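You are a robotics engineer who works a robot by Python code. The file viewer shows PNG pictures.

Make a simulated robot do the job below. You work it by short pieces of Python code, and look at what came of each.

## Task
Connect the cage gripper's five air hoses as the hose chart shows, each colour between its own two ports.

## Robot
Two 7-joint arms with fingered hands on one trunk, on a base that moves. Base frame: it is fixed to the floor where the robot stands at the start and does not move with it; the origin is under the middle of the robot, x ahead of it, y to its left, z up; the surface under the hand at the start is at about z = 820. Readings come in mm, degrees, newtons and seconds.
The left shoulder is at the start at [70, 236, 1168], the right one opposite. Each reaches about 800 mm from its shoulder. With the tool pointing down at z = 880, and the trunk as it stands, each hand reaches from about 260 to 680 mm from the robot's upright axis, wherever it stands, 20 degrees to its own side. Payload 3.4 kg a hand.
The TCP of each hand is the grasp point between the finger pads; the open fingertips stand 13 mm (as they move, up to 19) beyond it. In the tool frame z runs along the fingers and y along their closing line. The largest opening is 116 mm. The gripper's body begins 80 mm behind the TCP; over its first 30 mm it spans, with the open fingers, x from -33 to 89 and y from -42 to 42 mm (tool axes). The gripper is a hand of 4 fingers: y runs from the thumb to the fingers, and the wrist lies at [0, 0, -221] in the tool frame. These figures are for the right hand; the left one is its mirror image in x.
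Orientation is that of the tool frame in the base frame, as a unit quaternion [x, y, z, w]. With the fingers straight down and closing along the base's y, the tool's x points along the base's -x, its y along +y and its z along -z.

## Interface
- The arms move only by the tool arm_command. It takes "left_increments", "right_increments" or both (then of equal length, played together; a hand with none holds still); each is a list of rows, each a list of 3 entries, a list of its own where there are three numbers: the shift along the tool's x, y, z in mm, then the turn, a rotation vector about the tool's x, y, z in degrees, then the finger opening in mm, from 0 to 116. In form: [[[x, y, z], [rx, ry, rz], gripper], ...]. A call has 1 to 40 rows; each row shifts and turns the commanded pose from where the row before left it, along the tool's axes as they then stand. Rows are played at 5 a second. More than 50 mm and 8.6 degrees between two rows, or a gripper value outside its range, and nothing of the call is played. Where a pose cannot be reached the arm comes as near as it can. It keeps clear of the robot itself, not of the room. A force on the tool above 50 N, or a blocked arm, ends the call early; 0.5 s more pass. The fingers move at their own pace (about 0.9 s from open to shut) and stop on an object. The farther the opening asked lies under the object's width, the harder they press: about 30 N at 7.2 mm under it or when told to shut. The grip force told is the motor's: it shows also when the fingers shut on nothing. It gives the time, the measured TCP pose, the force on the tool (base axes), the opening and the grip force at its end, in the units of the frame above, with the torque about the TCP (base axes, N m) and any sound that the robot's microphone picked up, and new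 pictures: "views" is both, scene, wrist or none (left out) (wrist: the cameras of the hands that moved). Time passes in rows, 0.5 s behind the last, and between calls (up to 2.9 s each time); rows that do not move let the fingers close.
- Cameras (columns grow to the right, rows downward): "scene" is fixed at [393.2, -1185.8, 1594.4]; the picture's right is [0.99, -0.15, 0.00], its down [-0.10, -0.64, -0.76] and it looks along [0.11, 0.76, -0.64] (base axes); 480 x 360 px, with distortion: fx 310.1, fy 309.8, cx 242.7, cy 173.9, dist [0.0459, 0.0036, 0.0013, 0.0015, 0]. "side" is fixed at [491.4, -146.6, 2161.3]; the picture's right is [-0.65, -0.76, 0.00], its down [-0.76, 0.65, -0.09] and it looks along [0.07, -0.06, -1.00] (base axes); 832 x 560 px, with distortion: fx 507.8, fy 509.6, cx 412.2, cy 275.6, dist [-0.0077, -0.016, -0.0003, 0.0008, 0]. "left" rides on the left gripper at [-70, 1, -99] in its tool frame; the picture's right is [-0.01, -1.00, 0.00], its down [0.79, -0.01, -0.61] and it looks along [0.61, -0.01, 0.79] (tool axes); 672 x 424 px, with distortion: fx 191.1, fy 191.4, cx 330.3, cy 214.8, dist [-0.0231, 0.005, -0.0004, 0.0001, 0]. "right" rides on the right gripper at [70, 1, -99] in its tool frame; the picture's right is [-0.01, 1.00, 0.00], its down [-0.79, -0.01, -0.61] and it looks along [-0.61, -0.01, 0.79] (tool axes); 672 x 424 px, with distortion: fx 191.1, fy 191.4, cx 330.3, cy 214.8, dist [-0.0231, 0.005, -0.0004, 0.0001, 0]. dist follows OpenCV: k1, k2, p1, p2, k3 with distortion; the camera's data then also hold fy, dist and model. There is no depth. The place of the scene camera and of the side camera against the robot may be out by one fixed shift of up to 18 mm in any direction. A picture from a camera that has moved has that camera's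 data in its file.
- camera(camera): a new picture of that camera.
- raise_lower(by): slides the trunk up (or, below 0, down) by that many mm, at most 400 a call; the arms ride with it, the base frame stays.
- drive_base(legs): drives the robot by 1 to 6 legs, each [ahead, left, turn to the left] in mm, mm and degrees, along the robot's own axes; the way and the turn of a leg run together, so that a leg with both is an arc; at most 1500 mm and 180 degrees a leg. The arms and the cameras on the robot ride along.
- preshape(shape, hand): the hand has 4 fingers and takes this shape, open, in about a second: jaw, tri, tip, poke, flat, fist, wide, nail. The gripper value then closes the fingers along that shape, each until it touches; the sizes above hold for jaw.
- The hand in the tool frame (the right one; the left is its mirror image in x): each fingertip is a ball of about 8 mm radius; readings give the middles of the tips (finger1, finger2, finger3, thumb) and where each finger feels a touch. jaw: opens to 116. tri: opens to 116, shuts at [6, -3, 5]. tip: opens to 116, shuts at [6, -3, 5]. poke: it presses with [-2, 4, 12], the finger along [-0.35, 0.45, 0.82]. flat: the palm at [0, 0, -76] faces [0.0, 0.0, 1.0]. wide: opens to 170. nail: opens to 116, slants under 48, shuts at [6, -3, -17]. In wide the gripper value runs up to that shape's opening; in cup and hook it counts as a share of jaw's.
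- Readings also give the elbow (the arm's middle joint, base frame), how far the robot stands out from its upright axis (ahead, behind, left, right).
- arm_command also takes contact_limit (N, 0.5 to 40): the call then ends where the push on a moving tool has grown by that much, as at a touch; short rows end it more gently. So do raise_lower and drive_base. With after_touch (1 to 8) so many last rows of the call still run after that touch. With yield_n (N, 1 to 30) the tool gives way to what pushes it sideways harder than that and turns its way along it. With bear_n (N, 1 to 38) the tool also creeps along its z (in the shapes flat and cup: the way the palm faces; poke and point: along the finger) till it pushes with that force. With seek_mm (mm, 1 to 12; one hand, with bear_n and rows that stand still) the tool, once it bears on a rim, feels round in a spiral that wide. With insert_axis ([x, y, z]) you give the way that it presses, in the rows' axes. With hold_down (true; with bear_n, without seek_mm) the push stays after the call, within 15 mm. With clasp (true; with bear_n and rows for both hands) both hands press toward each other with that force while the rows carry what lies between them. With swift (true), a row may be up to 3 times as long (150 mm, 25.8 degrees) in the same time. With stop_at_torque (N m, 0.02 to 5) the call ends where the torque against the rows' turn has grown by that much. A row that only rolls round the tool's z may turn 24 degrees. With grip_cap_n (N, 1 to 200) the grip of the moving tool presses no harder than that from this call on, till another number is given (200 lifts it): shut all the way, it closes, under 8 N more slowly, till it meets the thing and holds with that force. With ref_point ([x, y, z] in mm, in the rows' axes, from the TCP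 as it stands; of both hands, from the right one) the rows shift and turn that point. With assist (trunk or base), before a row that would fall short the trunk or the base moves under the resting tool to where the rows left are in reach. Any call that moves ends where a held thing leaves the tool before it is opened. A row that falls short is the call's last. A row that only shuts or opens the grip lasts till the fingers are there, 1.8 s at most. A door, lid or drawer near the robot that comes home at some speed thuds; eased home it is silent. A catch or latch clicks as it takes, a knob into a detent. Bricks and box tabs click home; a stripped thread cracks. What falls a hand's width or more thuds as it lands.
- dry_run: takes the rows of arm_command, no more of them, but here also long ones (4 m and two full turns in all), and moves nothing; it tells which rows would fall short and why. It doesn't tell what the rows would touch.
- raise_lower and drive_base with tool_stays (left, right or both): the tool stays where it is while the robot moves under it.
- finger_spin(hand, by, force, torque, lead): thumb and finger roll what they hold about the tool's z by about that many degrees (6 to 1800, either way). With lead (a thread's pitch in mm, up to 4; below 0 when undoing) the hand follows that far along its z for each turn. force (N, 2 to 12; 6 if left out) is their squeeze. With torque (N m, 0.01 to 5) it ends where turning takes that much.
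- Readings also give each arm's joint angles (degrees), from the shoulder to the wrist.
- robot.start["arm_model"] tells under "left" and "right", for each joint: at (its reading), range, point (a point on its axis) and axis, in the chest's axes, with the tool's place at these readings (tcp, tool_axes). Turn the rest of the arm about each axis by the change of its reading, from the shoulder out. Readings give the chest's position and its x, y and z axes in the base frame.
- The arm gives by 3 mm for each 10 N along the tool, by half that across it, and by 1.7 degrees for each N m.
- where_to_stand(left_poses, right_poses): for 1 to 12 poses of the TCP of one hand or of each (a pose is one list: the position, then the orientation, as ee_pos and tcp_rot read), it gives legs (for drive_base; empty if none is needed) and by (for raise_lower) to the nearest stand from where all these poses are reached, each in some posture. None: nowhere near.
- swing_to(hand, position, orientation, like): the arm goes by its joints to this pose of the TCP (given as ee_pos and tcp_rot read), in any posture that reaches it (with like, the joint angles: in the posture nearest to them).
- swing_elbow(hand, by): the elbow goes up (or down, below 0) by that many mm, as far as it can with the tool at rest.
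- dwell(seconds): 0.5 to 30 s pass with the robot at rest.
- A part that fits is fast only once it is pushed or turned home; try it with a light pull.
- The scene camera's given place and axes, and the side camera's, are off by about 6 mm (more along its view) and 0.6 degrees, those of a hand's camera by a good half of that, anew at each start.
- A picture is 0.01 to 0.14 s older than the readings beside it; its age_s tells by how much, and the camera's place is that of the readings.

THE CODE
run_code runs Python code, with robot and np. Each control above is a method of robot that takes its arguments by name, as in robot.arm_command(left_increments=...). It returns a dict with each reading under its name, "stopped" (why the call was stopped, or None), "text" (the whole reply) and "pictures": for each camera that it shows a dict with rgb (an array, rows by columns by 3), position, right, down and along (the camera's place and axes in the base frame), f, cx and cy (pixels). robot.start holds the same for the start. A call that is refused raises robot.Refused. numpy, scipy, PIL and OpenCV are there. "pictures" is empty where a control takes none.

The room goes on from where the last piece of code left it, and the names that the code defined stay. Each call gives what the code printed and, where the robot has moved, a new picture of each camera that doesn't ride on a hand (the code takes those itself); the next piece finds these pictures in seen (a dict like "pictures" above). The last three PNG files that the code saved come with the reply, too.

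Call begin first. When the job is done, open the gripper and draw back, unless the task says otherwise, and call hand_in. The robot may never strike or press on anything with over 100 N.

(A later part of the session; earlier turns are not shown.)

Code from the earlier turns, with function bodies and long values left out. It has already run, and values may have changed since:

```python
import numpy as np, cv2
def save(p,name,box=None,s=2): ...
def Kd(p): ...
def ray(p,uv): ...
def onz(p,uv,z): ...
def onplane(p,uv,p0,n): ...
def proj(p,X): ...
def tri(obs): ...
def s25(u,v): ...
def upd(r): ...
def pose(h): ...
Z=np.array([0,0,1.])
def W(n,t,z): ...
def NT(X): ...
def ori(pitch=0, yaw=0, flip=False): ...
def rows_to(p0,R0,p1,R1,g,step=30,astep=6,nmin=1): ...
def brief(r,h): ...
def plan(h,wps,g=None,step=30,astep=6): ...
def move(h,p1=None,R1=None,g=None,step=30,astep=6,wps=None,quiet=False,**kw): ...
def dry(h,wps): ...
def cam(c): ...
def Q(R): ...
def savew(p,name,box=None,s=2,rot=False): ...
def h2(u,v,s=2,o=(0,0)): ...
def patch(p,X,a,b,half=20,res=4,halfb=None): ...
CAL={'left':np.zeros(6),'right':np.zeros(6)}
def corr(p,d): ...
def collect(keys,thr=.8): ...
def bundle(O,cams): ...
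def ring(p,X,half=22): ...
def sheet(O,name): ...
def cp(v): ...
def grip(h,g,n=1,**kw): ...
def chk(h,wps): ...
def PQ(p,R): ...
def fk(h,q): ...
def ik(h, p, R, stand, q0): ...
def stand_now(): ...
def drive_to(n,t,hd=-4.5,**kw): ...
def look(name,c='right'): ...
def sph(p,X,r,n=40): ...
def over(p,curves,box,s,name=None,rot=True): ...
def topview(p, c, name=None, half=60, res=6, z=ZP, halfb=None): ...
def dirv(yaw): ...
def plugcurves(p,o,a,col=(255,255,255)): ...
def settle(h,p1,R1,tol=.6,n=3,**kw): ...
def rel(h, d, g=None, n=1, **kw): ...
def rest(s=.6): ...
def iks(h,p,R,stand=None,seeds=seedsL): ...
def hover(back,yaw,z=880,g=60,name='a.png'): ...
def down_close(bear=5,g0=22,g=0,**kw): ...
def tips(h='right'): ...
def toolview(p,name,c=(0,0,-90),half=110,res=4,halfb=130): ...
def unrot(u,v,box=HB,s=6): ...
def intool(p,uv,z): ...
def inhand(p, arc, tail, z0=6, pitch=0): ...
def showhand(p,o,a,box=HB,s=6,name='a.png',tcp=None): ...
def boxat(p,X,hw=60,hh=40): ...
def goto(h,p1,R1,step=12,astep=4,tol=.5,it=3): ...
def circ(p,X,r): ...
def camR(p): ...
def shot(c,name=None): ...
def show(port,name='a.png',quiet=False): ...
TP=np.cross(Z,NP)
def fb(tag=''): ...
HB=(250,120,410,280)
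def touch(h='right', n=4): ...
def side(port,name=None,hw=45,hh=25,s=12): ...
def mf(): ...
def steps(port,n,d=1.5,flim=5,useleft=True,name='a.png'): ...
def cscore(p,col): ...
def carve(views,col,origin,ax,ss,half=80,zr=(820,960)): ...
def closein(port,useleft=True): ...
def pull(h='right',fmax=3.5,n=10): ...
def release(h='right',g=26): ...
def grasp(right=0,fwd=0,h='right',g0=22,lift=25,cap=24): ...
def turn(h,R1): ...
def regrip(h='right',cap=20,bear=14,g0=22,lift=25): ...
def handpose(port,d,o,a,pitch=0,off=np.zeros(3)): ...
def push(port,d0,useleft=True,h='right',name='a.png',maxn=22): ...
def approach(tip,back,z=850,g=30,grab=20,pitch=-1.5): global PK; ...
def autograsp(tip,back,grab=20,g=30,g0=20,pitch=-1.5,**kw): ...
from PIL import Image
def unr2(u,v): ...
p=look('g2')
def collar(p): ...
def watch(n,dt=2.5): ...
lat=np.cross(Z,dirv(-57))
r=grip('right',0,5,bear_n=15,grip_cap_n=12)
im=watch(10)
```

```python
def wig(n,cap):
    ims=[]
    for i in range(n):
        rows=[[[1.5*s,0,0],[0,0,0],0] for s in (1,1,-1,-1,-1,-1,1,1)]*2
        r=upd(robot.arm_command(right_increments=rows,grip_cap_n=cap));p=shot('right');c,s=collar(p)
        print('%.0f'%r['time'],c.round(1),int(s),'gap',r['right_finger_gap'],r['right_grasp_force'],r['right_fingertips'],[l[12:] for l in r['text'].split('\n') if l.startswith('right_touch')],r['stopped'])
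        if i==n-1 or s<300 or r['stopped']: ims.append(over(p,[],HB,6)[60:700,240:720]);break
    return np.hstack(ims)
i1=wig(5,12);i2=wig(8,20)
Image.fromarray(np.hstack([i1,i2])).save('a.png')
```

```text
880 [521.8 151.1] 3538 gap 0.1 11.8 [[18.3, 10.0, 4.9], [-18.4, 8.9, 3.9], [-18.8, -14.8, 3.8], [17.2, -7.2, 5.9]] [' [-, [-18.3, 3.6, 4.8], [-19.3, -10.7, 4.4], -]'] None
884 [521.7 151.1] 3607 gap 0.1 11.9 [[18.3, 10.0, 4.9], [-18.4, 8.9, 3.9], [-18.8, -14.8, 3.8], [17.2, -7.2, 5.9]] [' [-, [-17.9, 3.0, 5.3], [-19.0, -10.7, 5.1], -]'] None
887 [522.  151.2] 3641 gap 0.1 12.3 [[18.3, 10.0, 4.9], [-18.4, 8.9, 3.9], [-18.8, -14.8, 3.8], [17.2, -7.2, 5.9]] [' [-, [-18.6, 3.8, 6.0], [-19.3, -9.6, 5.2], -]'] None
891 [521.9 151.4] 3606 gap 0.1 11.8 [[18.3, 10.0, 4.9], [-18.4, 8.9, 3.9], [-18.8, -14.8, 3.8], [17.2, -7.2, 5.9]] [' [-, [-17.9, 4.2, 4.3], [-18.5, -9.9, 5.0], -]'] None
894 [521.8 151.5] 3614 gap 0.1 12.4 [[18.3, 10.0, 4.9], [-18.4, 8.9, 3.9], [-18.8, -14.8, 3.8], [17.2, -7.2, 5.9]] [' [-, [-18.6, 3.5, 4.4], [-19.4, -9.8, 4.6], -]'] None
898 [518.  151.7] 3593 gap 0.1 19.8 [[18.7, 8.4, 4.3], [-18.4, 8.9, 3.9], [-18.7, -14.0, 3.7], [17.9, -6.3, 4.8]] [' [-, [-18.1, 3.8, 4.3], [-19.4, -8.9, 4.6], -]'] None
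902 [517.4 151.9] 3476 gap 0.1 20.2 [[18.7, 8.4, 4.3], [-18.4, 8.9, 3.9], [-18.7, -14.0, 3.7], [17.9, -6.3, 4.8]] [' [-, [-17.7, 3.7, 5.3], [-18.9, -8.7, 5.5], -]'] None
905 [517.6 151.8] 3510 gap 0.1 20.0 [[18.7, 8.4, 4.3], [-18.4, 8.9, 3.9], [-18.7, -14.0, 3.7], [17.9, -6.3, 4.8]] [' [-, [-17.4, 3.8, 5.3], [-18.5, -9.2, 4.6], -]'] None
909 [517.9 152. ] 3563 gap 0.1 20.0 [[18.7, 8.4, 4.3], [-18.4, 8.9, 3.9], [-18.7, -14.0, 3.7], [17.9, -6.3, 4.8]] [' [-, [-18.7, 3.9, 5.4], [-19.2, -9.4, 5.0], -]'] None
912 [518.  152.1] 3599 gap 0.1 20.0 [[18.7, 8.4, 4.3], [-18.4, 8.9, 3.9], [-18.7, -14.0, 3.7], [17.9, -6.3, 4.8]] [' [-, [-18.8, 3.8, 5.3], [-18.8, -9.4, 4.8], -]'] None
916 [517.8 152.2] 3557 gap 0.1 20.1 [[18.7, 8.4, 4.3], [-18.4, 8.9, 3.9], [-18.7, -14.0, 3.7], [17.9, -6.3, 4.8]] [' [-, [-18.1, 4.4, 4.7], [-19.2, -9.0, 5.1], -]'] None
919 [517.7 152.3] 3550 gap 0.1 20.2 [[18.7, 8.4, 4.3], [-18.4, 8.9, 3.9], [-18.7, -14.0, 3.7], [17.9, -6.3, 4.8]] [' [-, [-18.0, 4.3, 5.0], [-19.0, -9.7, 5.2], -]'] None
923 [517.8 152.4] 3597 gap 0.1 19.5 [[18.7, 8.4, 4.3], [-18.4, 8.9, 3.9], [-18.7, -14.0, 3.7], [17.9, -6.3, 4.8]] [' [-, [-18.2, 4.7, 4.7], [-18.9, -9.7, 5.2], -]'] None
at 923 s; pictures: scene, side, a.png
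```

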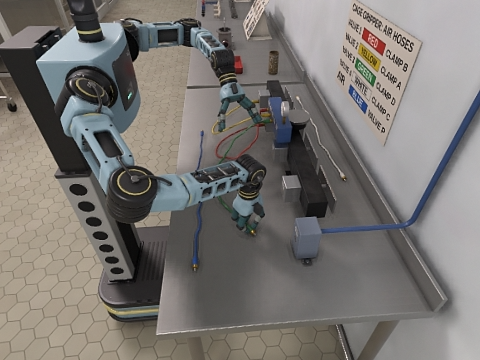

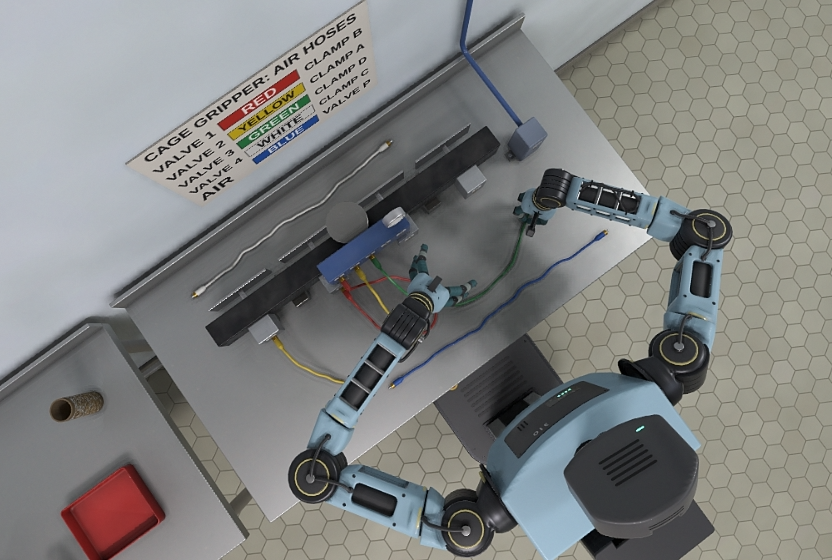

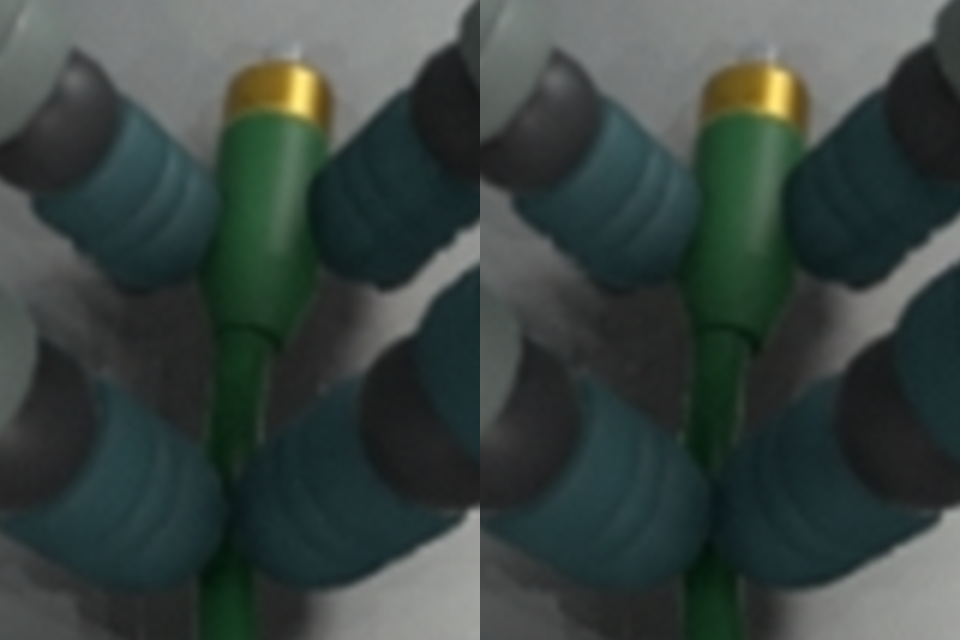

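```python
ims=[]
for g in (7,4):
    r=grip('right',g,6,grip_cap_n=20);p=shot('right');c,s=collar(p)
    print(g,c.round(1),int(s),'gap',r['right_finger_gap'],r['right_grasp_force'],r['right_fingertips'],[l[12:] for l in r['text'].split('\n') if l.startswith('right_touch')],r['stopped'])
    ims.append(over(p,[],HB,6)[60:700,240:720])
Image.fromarray(np.hstack(ims)).save('a.png')
```

```text
7 [487.9 157.9] 3572 gap 7.4 0.3 [[19.0, 12.0, 5.9], [-18.6, 13.5, 5.1], [-18.0, -13.4, 5.4], [18.3, -10.9, 5.3]] [' [-, [-19.0, 6.7, 5.8], [-19.3, -6.7, 6.6], -]'] None
4 [481.9 168.3] 3701 gap 4.0 0.1 [[18.6, 10.1, 4.1], [-19.1, 13.0, 5.8], [-19.1, -13.2, 6.0], [17.9, -10.3, 5.4]] [' [-, [-17.8, 7.2, 7.0], [-19.0, -5.6, 7.4], -]'] stopped in row 6 (right hand): the held thing left the tool; the commanded pose is now the measured one
at 927 s; pictures: scene, side, a.png
```

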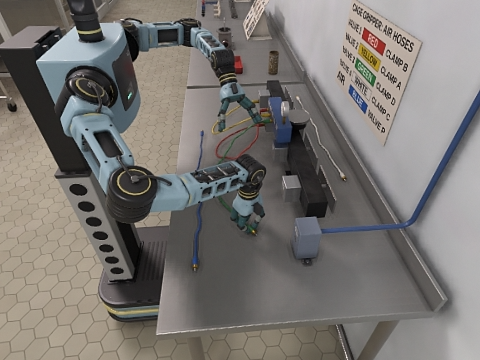

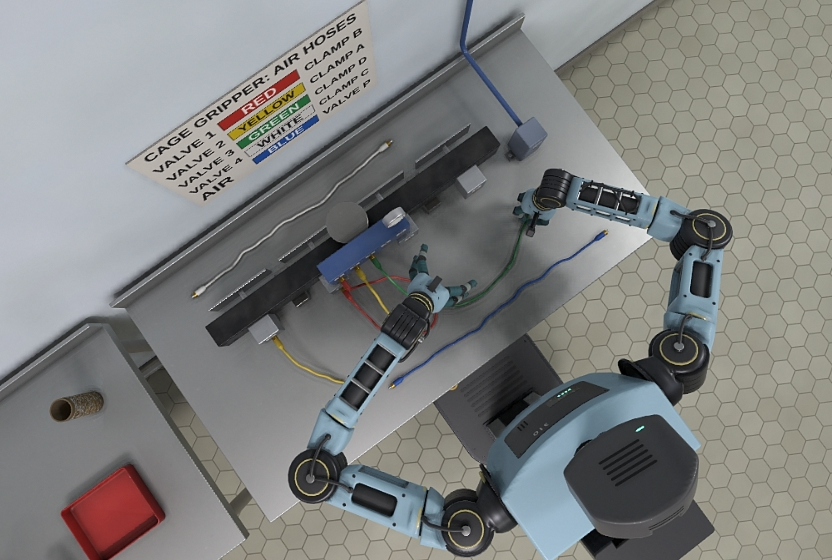

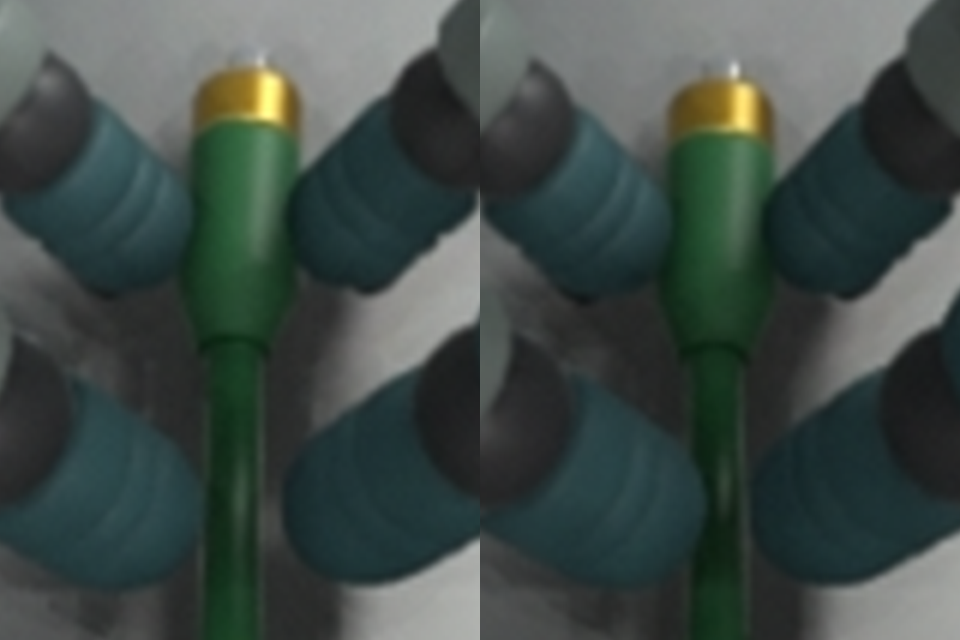

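```python
def regrip2(cap=20,bear=15,g0=20,lift=20):
    r=grip('right',g0,8,bear_n=bear);brief(r,'right')
    if r['right_wrist_force'][2]<bear*.65: r=grip('right',g0,6,bear_n=bear);brief(r,'right')
    r=grip('right',7,5,bear_n=bear,grip_cap_n=cap);brief(r,'right');tips()
    r=grip('right',0,7,bear_n=bear,grip_cap_n=cap);brief(r,'right');tips()
    p=shot('right','g4');p=corr(p,CAL['right']);tp,tR=p['tcp'];print('z0 at front tips %.1f'%((tp-tR[:,0]*19)[2]-827.4),'pitch %.1f'%np.degrees(np.arcsin(-tR[2,0])))
    rel('right',Z*lift,n=4);tips()
    p=look('g5');over(p,[],HB,6,'b.png');print(collar(p));return p
grip('right',20,3);turn('right',ori(-4,-57));r=rel('right',-Z*5,n=3,contact_limit=4);brief(r,'right')
p=look('g2');over(p,[],HB,6,'a.png')
p=regrip2()
```

```text
right t=930 NT [ 543.5 -524.2  835.1] F [ 0.   0.7 -0.2] gap 19.6 gf 0.1 stop stopped in row 3 (right hand): the force on the tool changed by as much as was asked; the commanded pose now lies on the row's line, as far along as the tool got J [ 52  60 -71  94  74 -77   0]
   > right_touch: [-, -, [-23.3, -18.0, 12.8], -]
g2 
right t=933 NT [ 543.3 -523.8  835. ] F [-2.4 -1.7 17.5] gap 18.8 gf 0.0 stop None J [ 52  59 -71  94  74 -77   0]
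   > right_touch: [-, [-23.5, 19.0, 14.2], [-22.6, -19.0, 13.8], -]
right t=935 NT [ 543.2 -523.7  834.3] F [-3.3 -3.9 16.3] gap 9.9 gf 12.8 stop None J [ 52  59 -71  94  73 -77   0]
   > right_touch: [-, [-19.1, 5.6, 5.9], [-21.3, -11.2, 9.5], -]
   tips [[19.0, 6.3, 2.1], [-18.6, 9.8, 2.9], [-19.3, -13.3, 3.7], [18.1, -7.4, 1.9]] touch ['right_touch: [-, [-19.1, 5.6, 5.9], [-21.3, -11.2, 9.5], -]']
right t=937 NT [ 543.4 -523.6  834.2] F [-3.8 -4.  16.5] gap 9.7 gf 20.5 stop None J [ 52  59 -71  94  73 -77   0]
   > right_touch: [-, [-19.3, 5.5, 4.5], [-20.5, -11.4, 7.6], -]
   tips [[19.1, 4.9, 2.8], [-18.6, 9.8, 2.9], [-19.3, -13.3, 3.7], [18.1, -7.4, 1.9]] touch ['right_touch: [-, [-19.3, 5.5, 4.5], [-20.5, -11.4, 7.6], -]']
z0 at front tips 5.9 pitch -3.2
   tips [[19.1, 4.9, 2.8], [-18.6, 9.8, 2.9], [-19.3, -13.3, 3.7], [18.1, -7.4, 1.9]] touch ['right_touch: [-, [-18.9, 4.6, 4.6], [-19.1, -8.0, 5.2], -]']
g5 D(-1.2,0.6)
(array([492.9, 152.6]), np.float64(3313.371677147661))
at 938 s; pictures: scene, side, a.png, b.png
```

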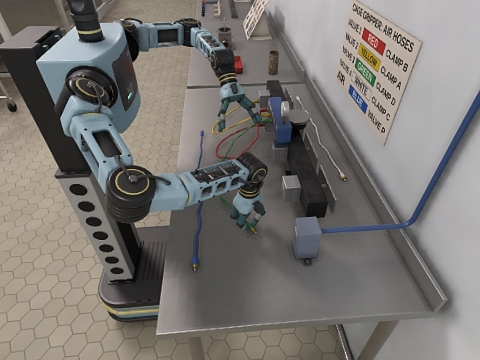

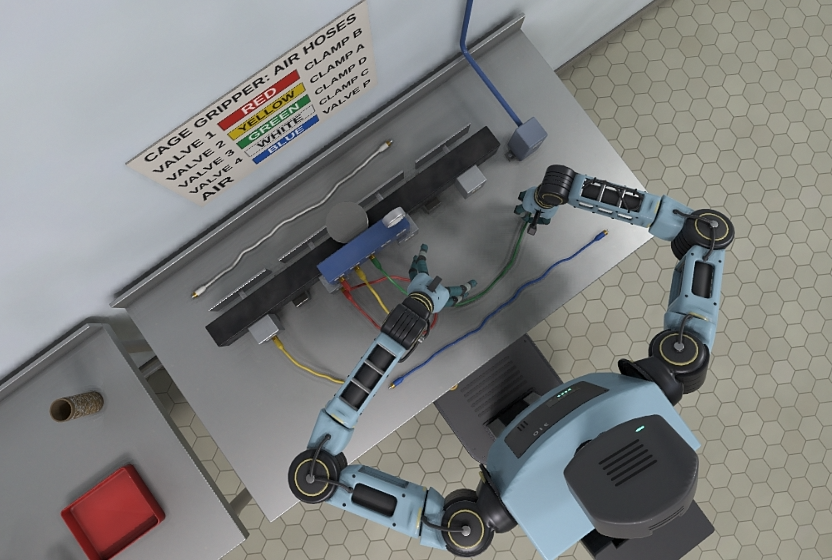

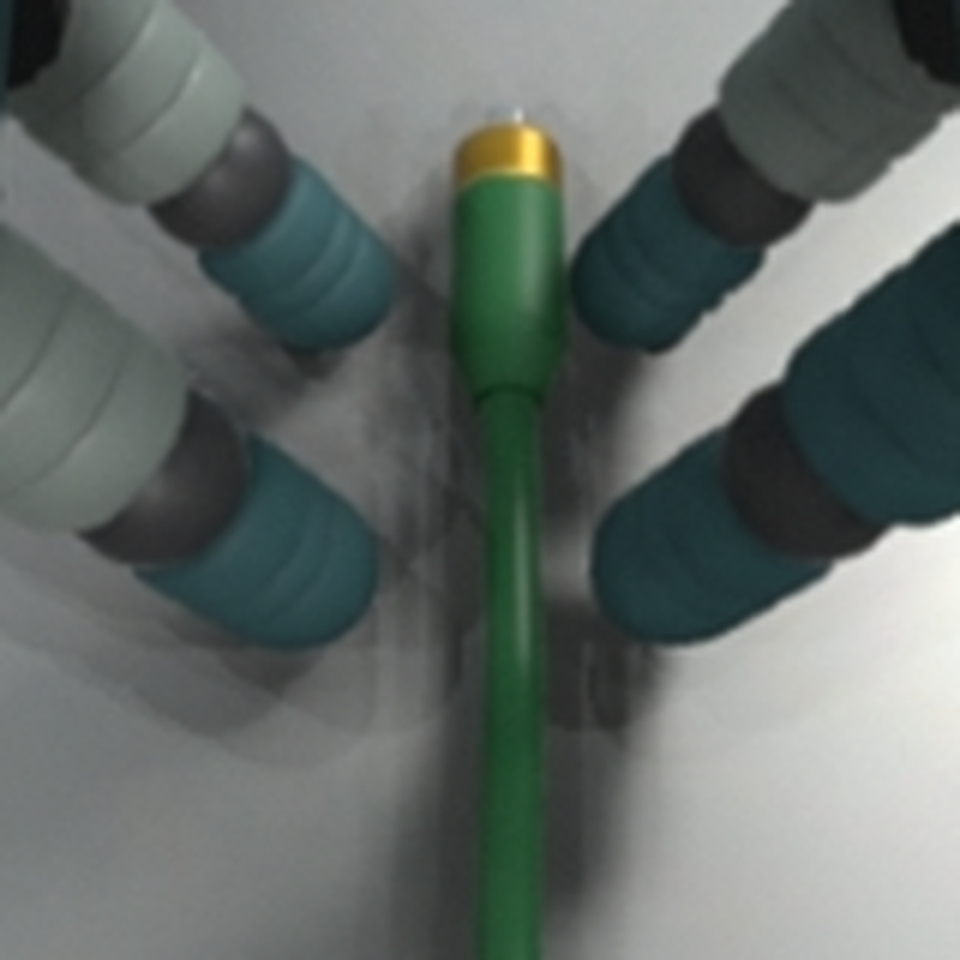

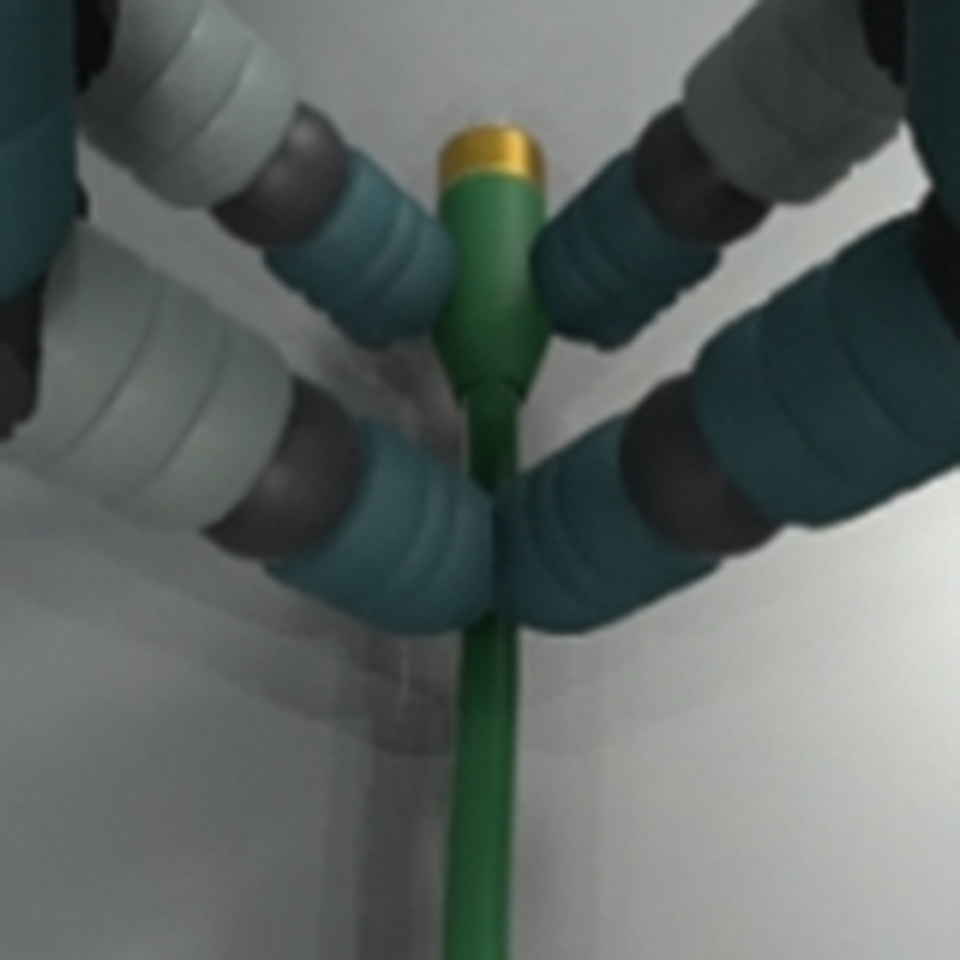

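```python
o,a=inhand(p,(492,123),(493,397),6.2,3.0)
move('left',wps=[(W(565,-290,925),ori(42,-72,True))],step=30,quiet=True)
w=[(W(550,-490,880),ori(-3,-35)),handpose('D',50,o,a,0)]
if chk('right',w):
    move('right',wps=w,step=12,astep=5,contact_limit=4)
    p=look('g5');over(p,[],HB,6,'b.png');print(collar(p));e=show('D','a.png');tips()
```

```text
front [-40.6  -1.2   5.3] tail [-5.  -0.9  7.1] len 35.6 yaw -0.5
right t=944 NT [ 578.  -431.8  883.6] F [ 0.9 -0.6 -0.7] gap 9.1 gf 19.8 stop None J [ 62  44 -73  91  72 -89 -47]
   > right_touch: [-, [-18.7, 5.2, 4.8], [-18.9, -7.6, 5.4], -]
    err 0.9 mm 0.5 deg
g5 AIR(2.6,1.5) D(0.6,1.2) C(0.4,0.2)
(array([488.4, 155.2]), np.float64(3251.727453226218))
cur AIR(2.6,1.5) D(0.6,1.2) C(0.4,0.2)
pin tip - ring [-40.1   0.4  -0.8] score 0.99 yaw 0.9 pitch 0.1
   tips [[19.1, 4.9, 2.8], [-18.6, 9.8, 2.9], [-19.3, -13.3, 3.7], [18.7, -6.5, 2.7]] touch ['right_touch: [-, [-18.7, 5.2, 4.8], [-18.9, -7.6, 5.4], -]']
at 944 s; pictures: scene, side, b.png, a.png
```

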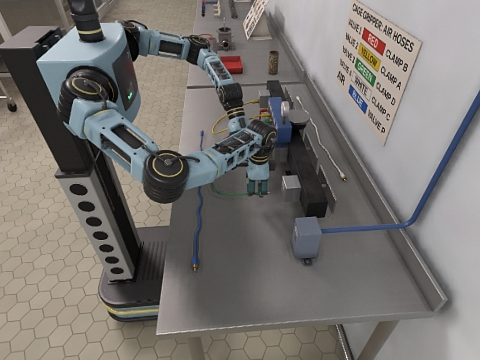

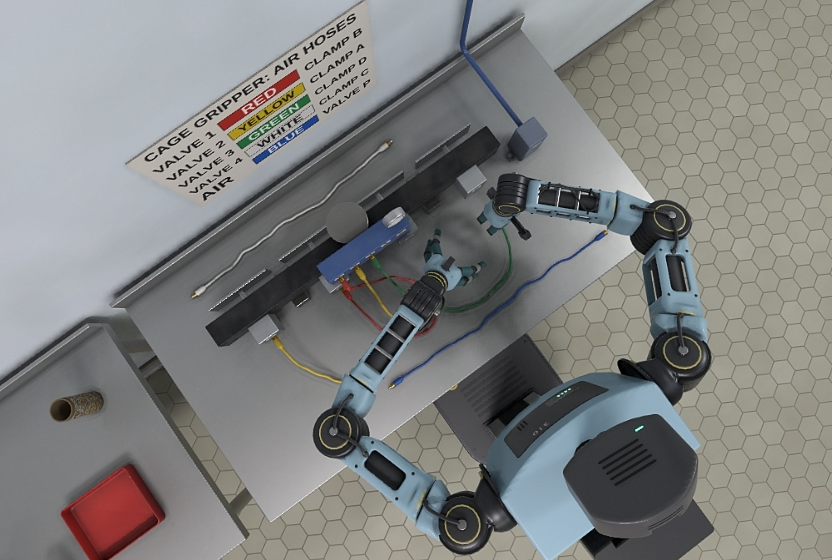

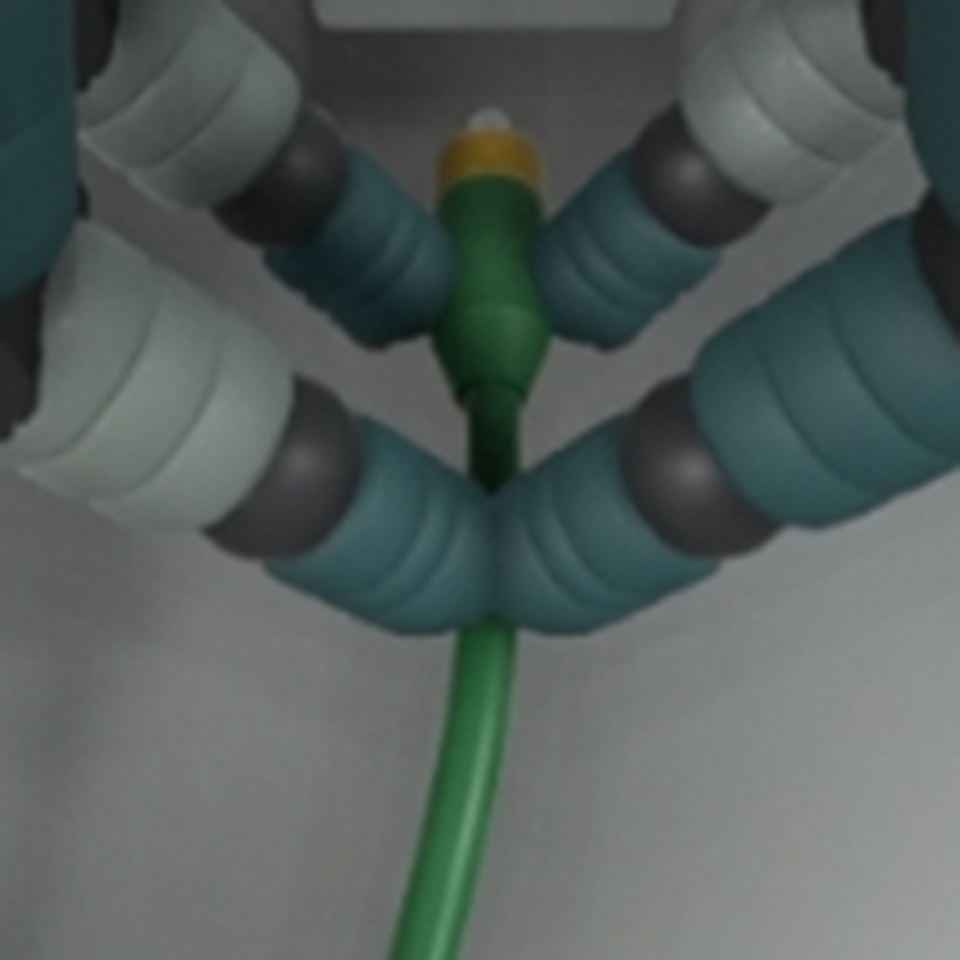

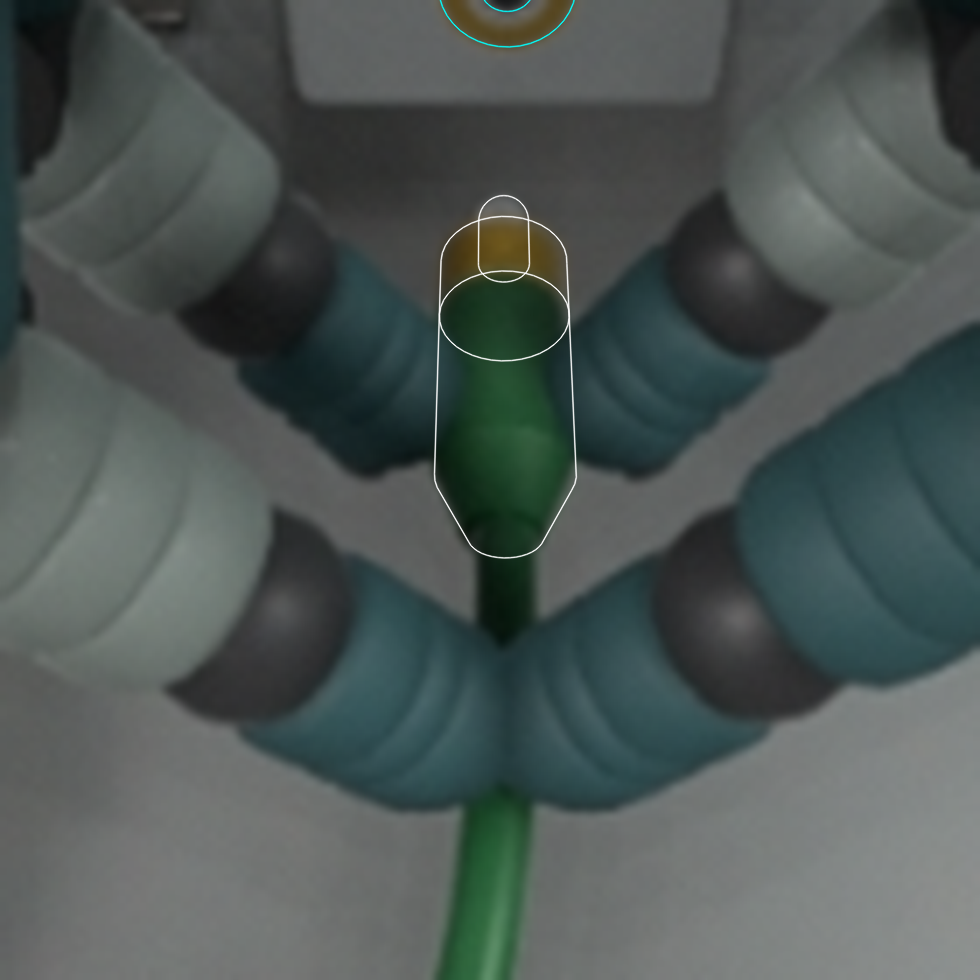

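```python
o,a=inhand(p,(490,127),(493,397),6.5,3.0)
e=closein('D',useleft=True);print(collar(shot('right')))
```

```text
front [-40.2  -1.    5.6] tail [-5.2 -0.9  7.4] len 35.0 yaw -0.1
cur AIR(2.6,1.5) D(0.6,1.2) C(0.4,0.2)
pin tip - ring [-40.5   0.7  -1.1] score 0.99 yaw 1.3 pitch 0.2
cur AIR(2.0,0.2) D(0.1,0.1) C(-0.5,-0.4)
pin tip - ring [-21.8   0.9   0.5] score 0.99 yaw 1.2 pitch 0.1
cur AIR(2.9,1.1) D(1.1,1.2) C(0.8,1.0)
pin tip - ring [-13.9   0.6  -0.1] score 0.99 yaw 1.2 pitch 0.1
F [-0.1 -0.2 -0.4]
cur AIR(4.5,2.1) C(1.3,0.0)
pin tip - ring [-4.  -0.4 -0.9] score 0.71 yaw 1.3 pitch 0.2
(array([486.8, 125.5]), np.float64(6418.804518430945))
at 950 s; pictures: scene, side, b.png, a.png
```

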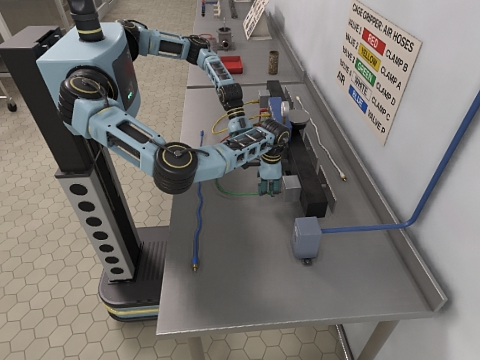

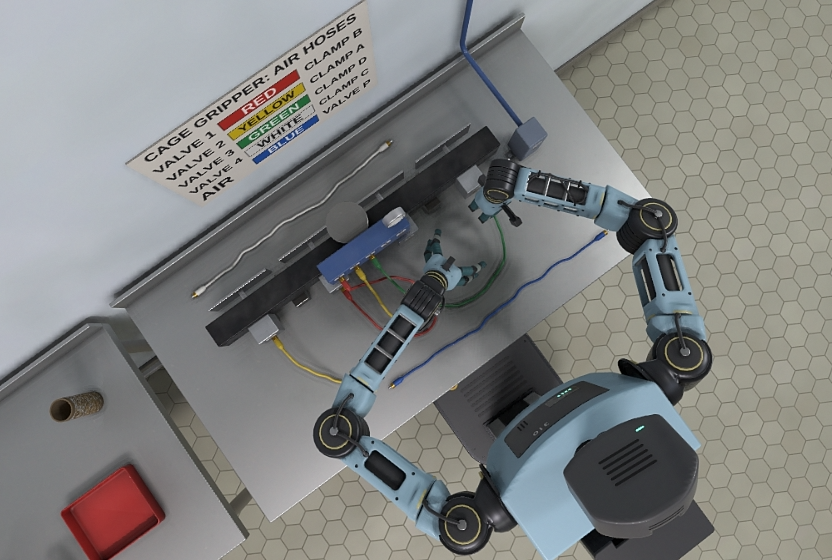

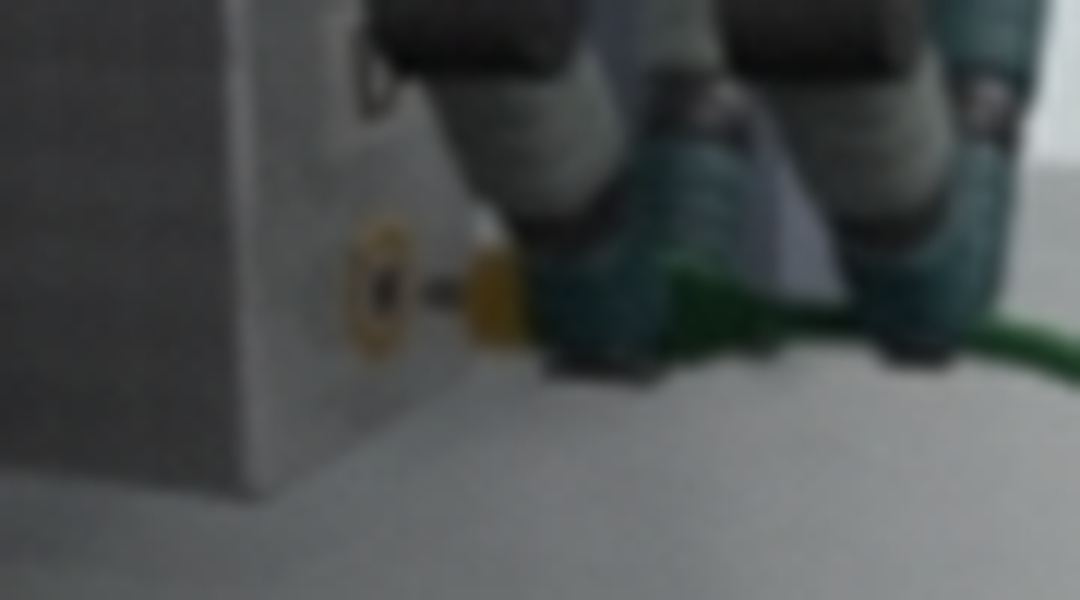

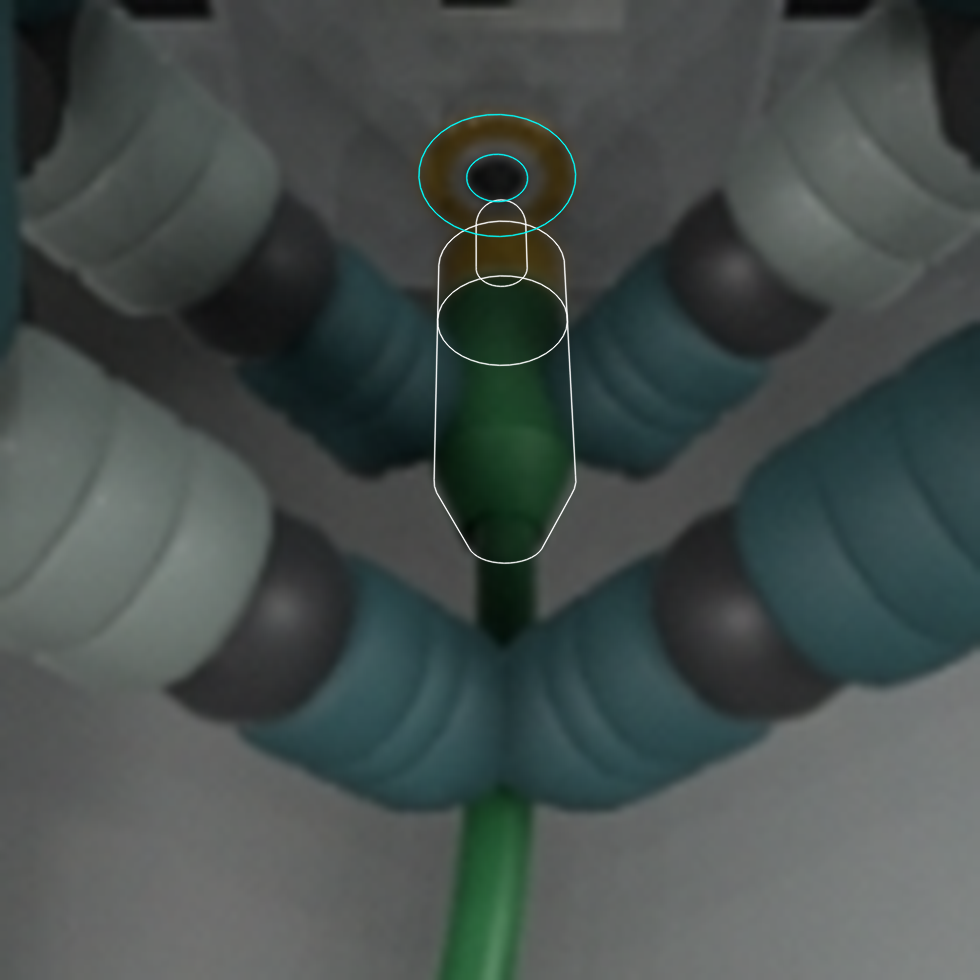

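```python
rel('right',TP*0.3,n=1)
snap,d,F=push('D',-5.0)
side('D','b.png');
```

```text
-3.0 [ 0.1  0.1 -0.1] Tq [0.03, -0.01, 0.0] same 1.00 []
-1.0 [ 0.  -0.1 -0.2] Tq [-0.01, 0.01, -0.04] same 1.00 []
0.3 [ 0.   0.5 -0.4] Tq [-0.01, 0.01, 0.03] same 1.00 []
1.6 [-1.4 -0.3 -0.5] Tq [-0.0, 0.05, -0.07] same 1.00 []
2.9 [-3.9 -0.2 -0.8] Tq [0.03, 0.03, -0.03] same 1.00 []
4.2 [-3.5 -0.4 -0.4] Tq [-0.02, 0.05, -0.05] same 1.00 []
5.5 [-5.8 -0.6 -0.3] Tq [-0.02, 0.01, -0.01] same 1.00 []
6.8 [-6.8 -0.4 -0.3] Tq [-0.05, 0.04, -0.04] same 1.00 []
8.1 [-9.2 -0.7  0.2] Tq [-0.03, 0.06, -0.04] same 0.99 []
9.4 [-11.1  -0.7   0.4] Tq [-0.03, 0.09, -0.02] same 0.99 []
10.7 [-8.1 -0.9  0.1] Tq [-0.03, 0.04, -0.07] same 0.99 ['heard: snap']
12.0 [-9.  -0.9  0.2] Tq [-0.01, 0.05, -0.05] same 0.99 []
13.3 [-10.2  -0.7   0.5] Tq [0.0, 0.06, -0.06] same 0.99 []
14.6 [-12.   -0.4  -0. ] Tq [-0.03, 0.08, -0.04] same 0.99 []
   tips [[19.2, 6.3, 2.3], [-18.6, 9.8, 2.9], [-19.4, -12.3, 4.6], [18.7, -6.5, 2.7]] touch ['right_touch: [-, [-18.2, 4.9, 4.7], [-19.4, -7.7, 5.4], -]']
at 965 s; pictures: scene, side, a.png, b.png
```

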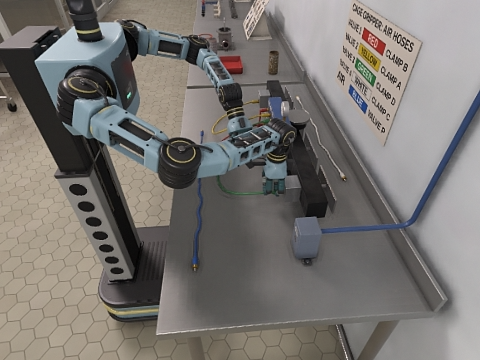

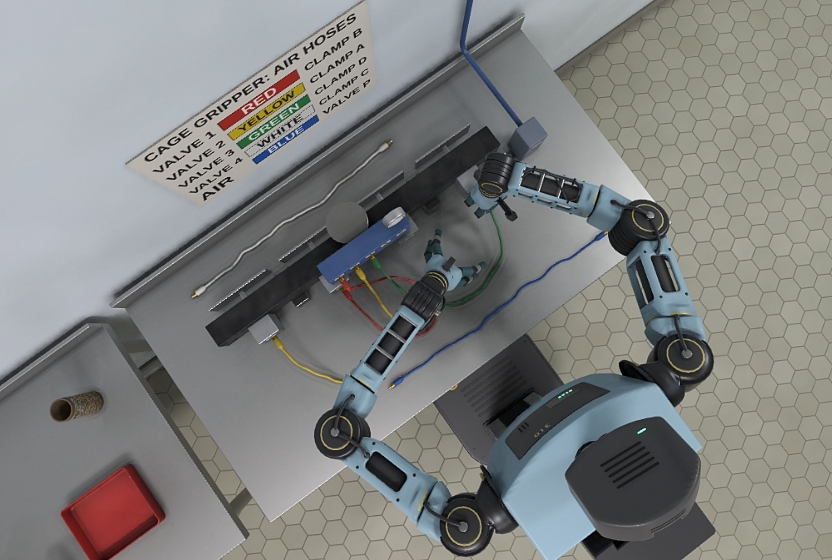

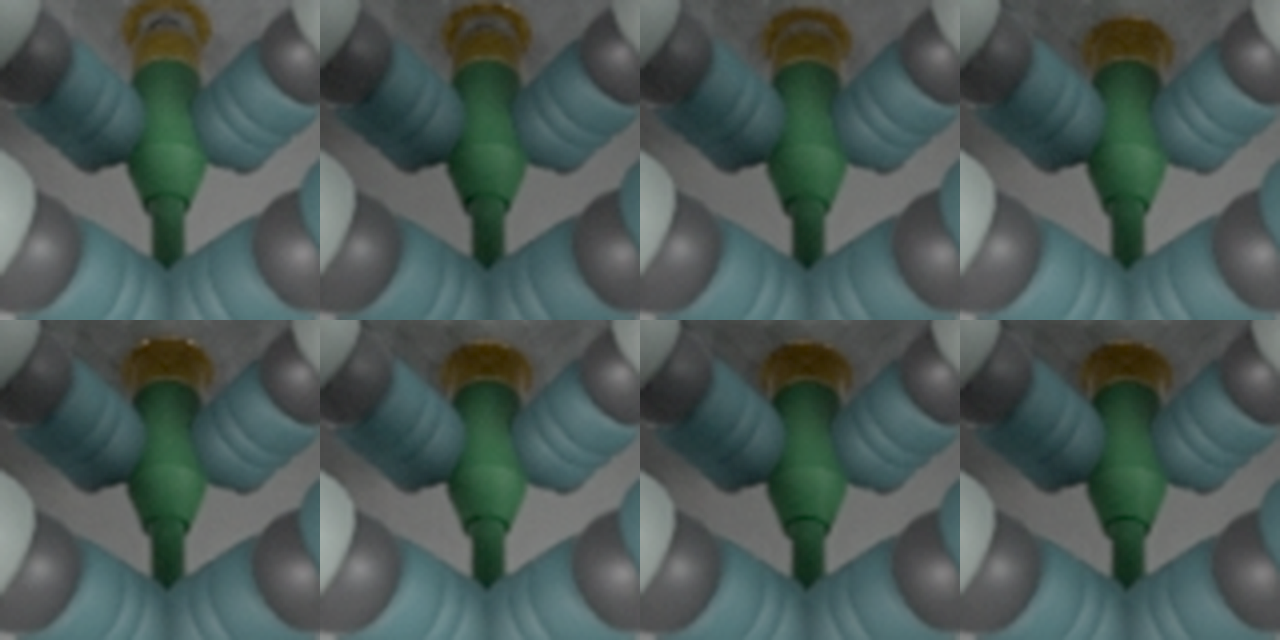

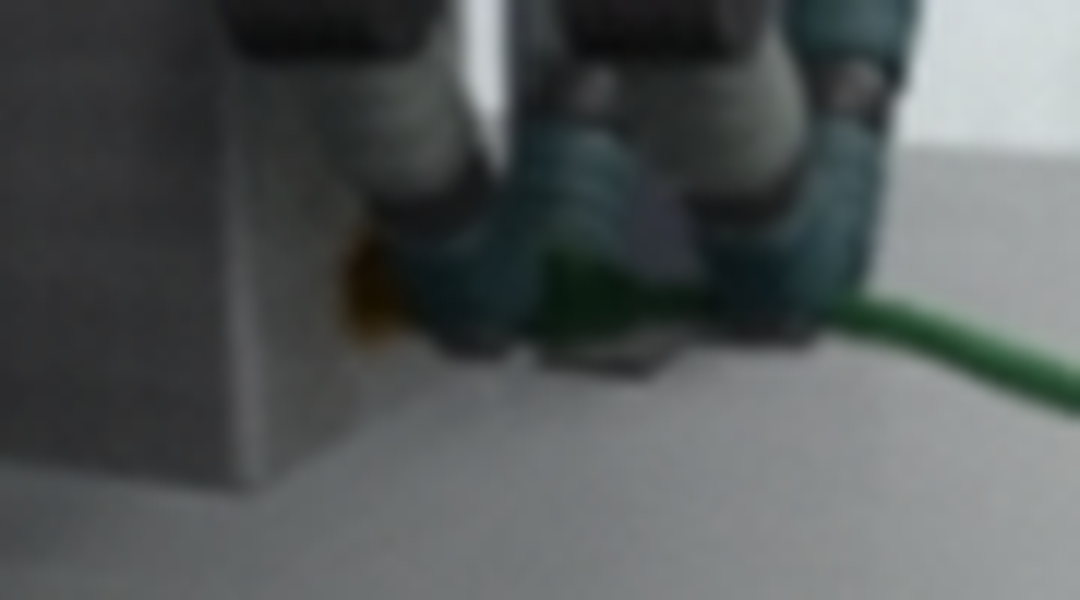

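```python
F=pull(n=7)
release(g=26)
move('right',W(570,-431,1000),ori(0,0),g=60,quiet=True);rest()
side('D','b.png');
move('left',wps=[(W(520,-200,1060),ori(42,-72,True))],step=30,quiet=True)
p=look('hv');savew(p,'a.png',rot=True)
```

```text
pull [-8.9 -0.6  0. ]; pull [-4.5 -1.4 -1.6]; pull [-1.9 -1.6 -0.7]; pull [ 2.1 -0.  -0.5]; pull [ 4.8  0.4 -0.8]; 
released F [-0.1  0.5  0.4]
None
hv 4(-0.8,0.1) P(-0.7,0.4)
at 978 s; pictures: scene, side, b.png, a.png
```

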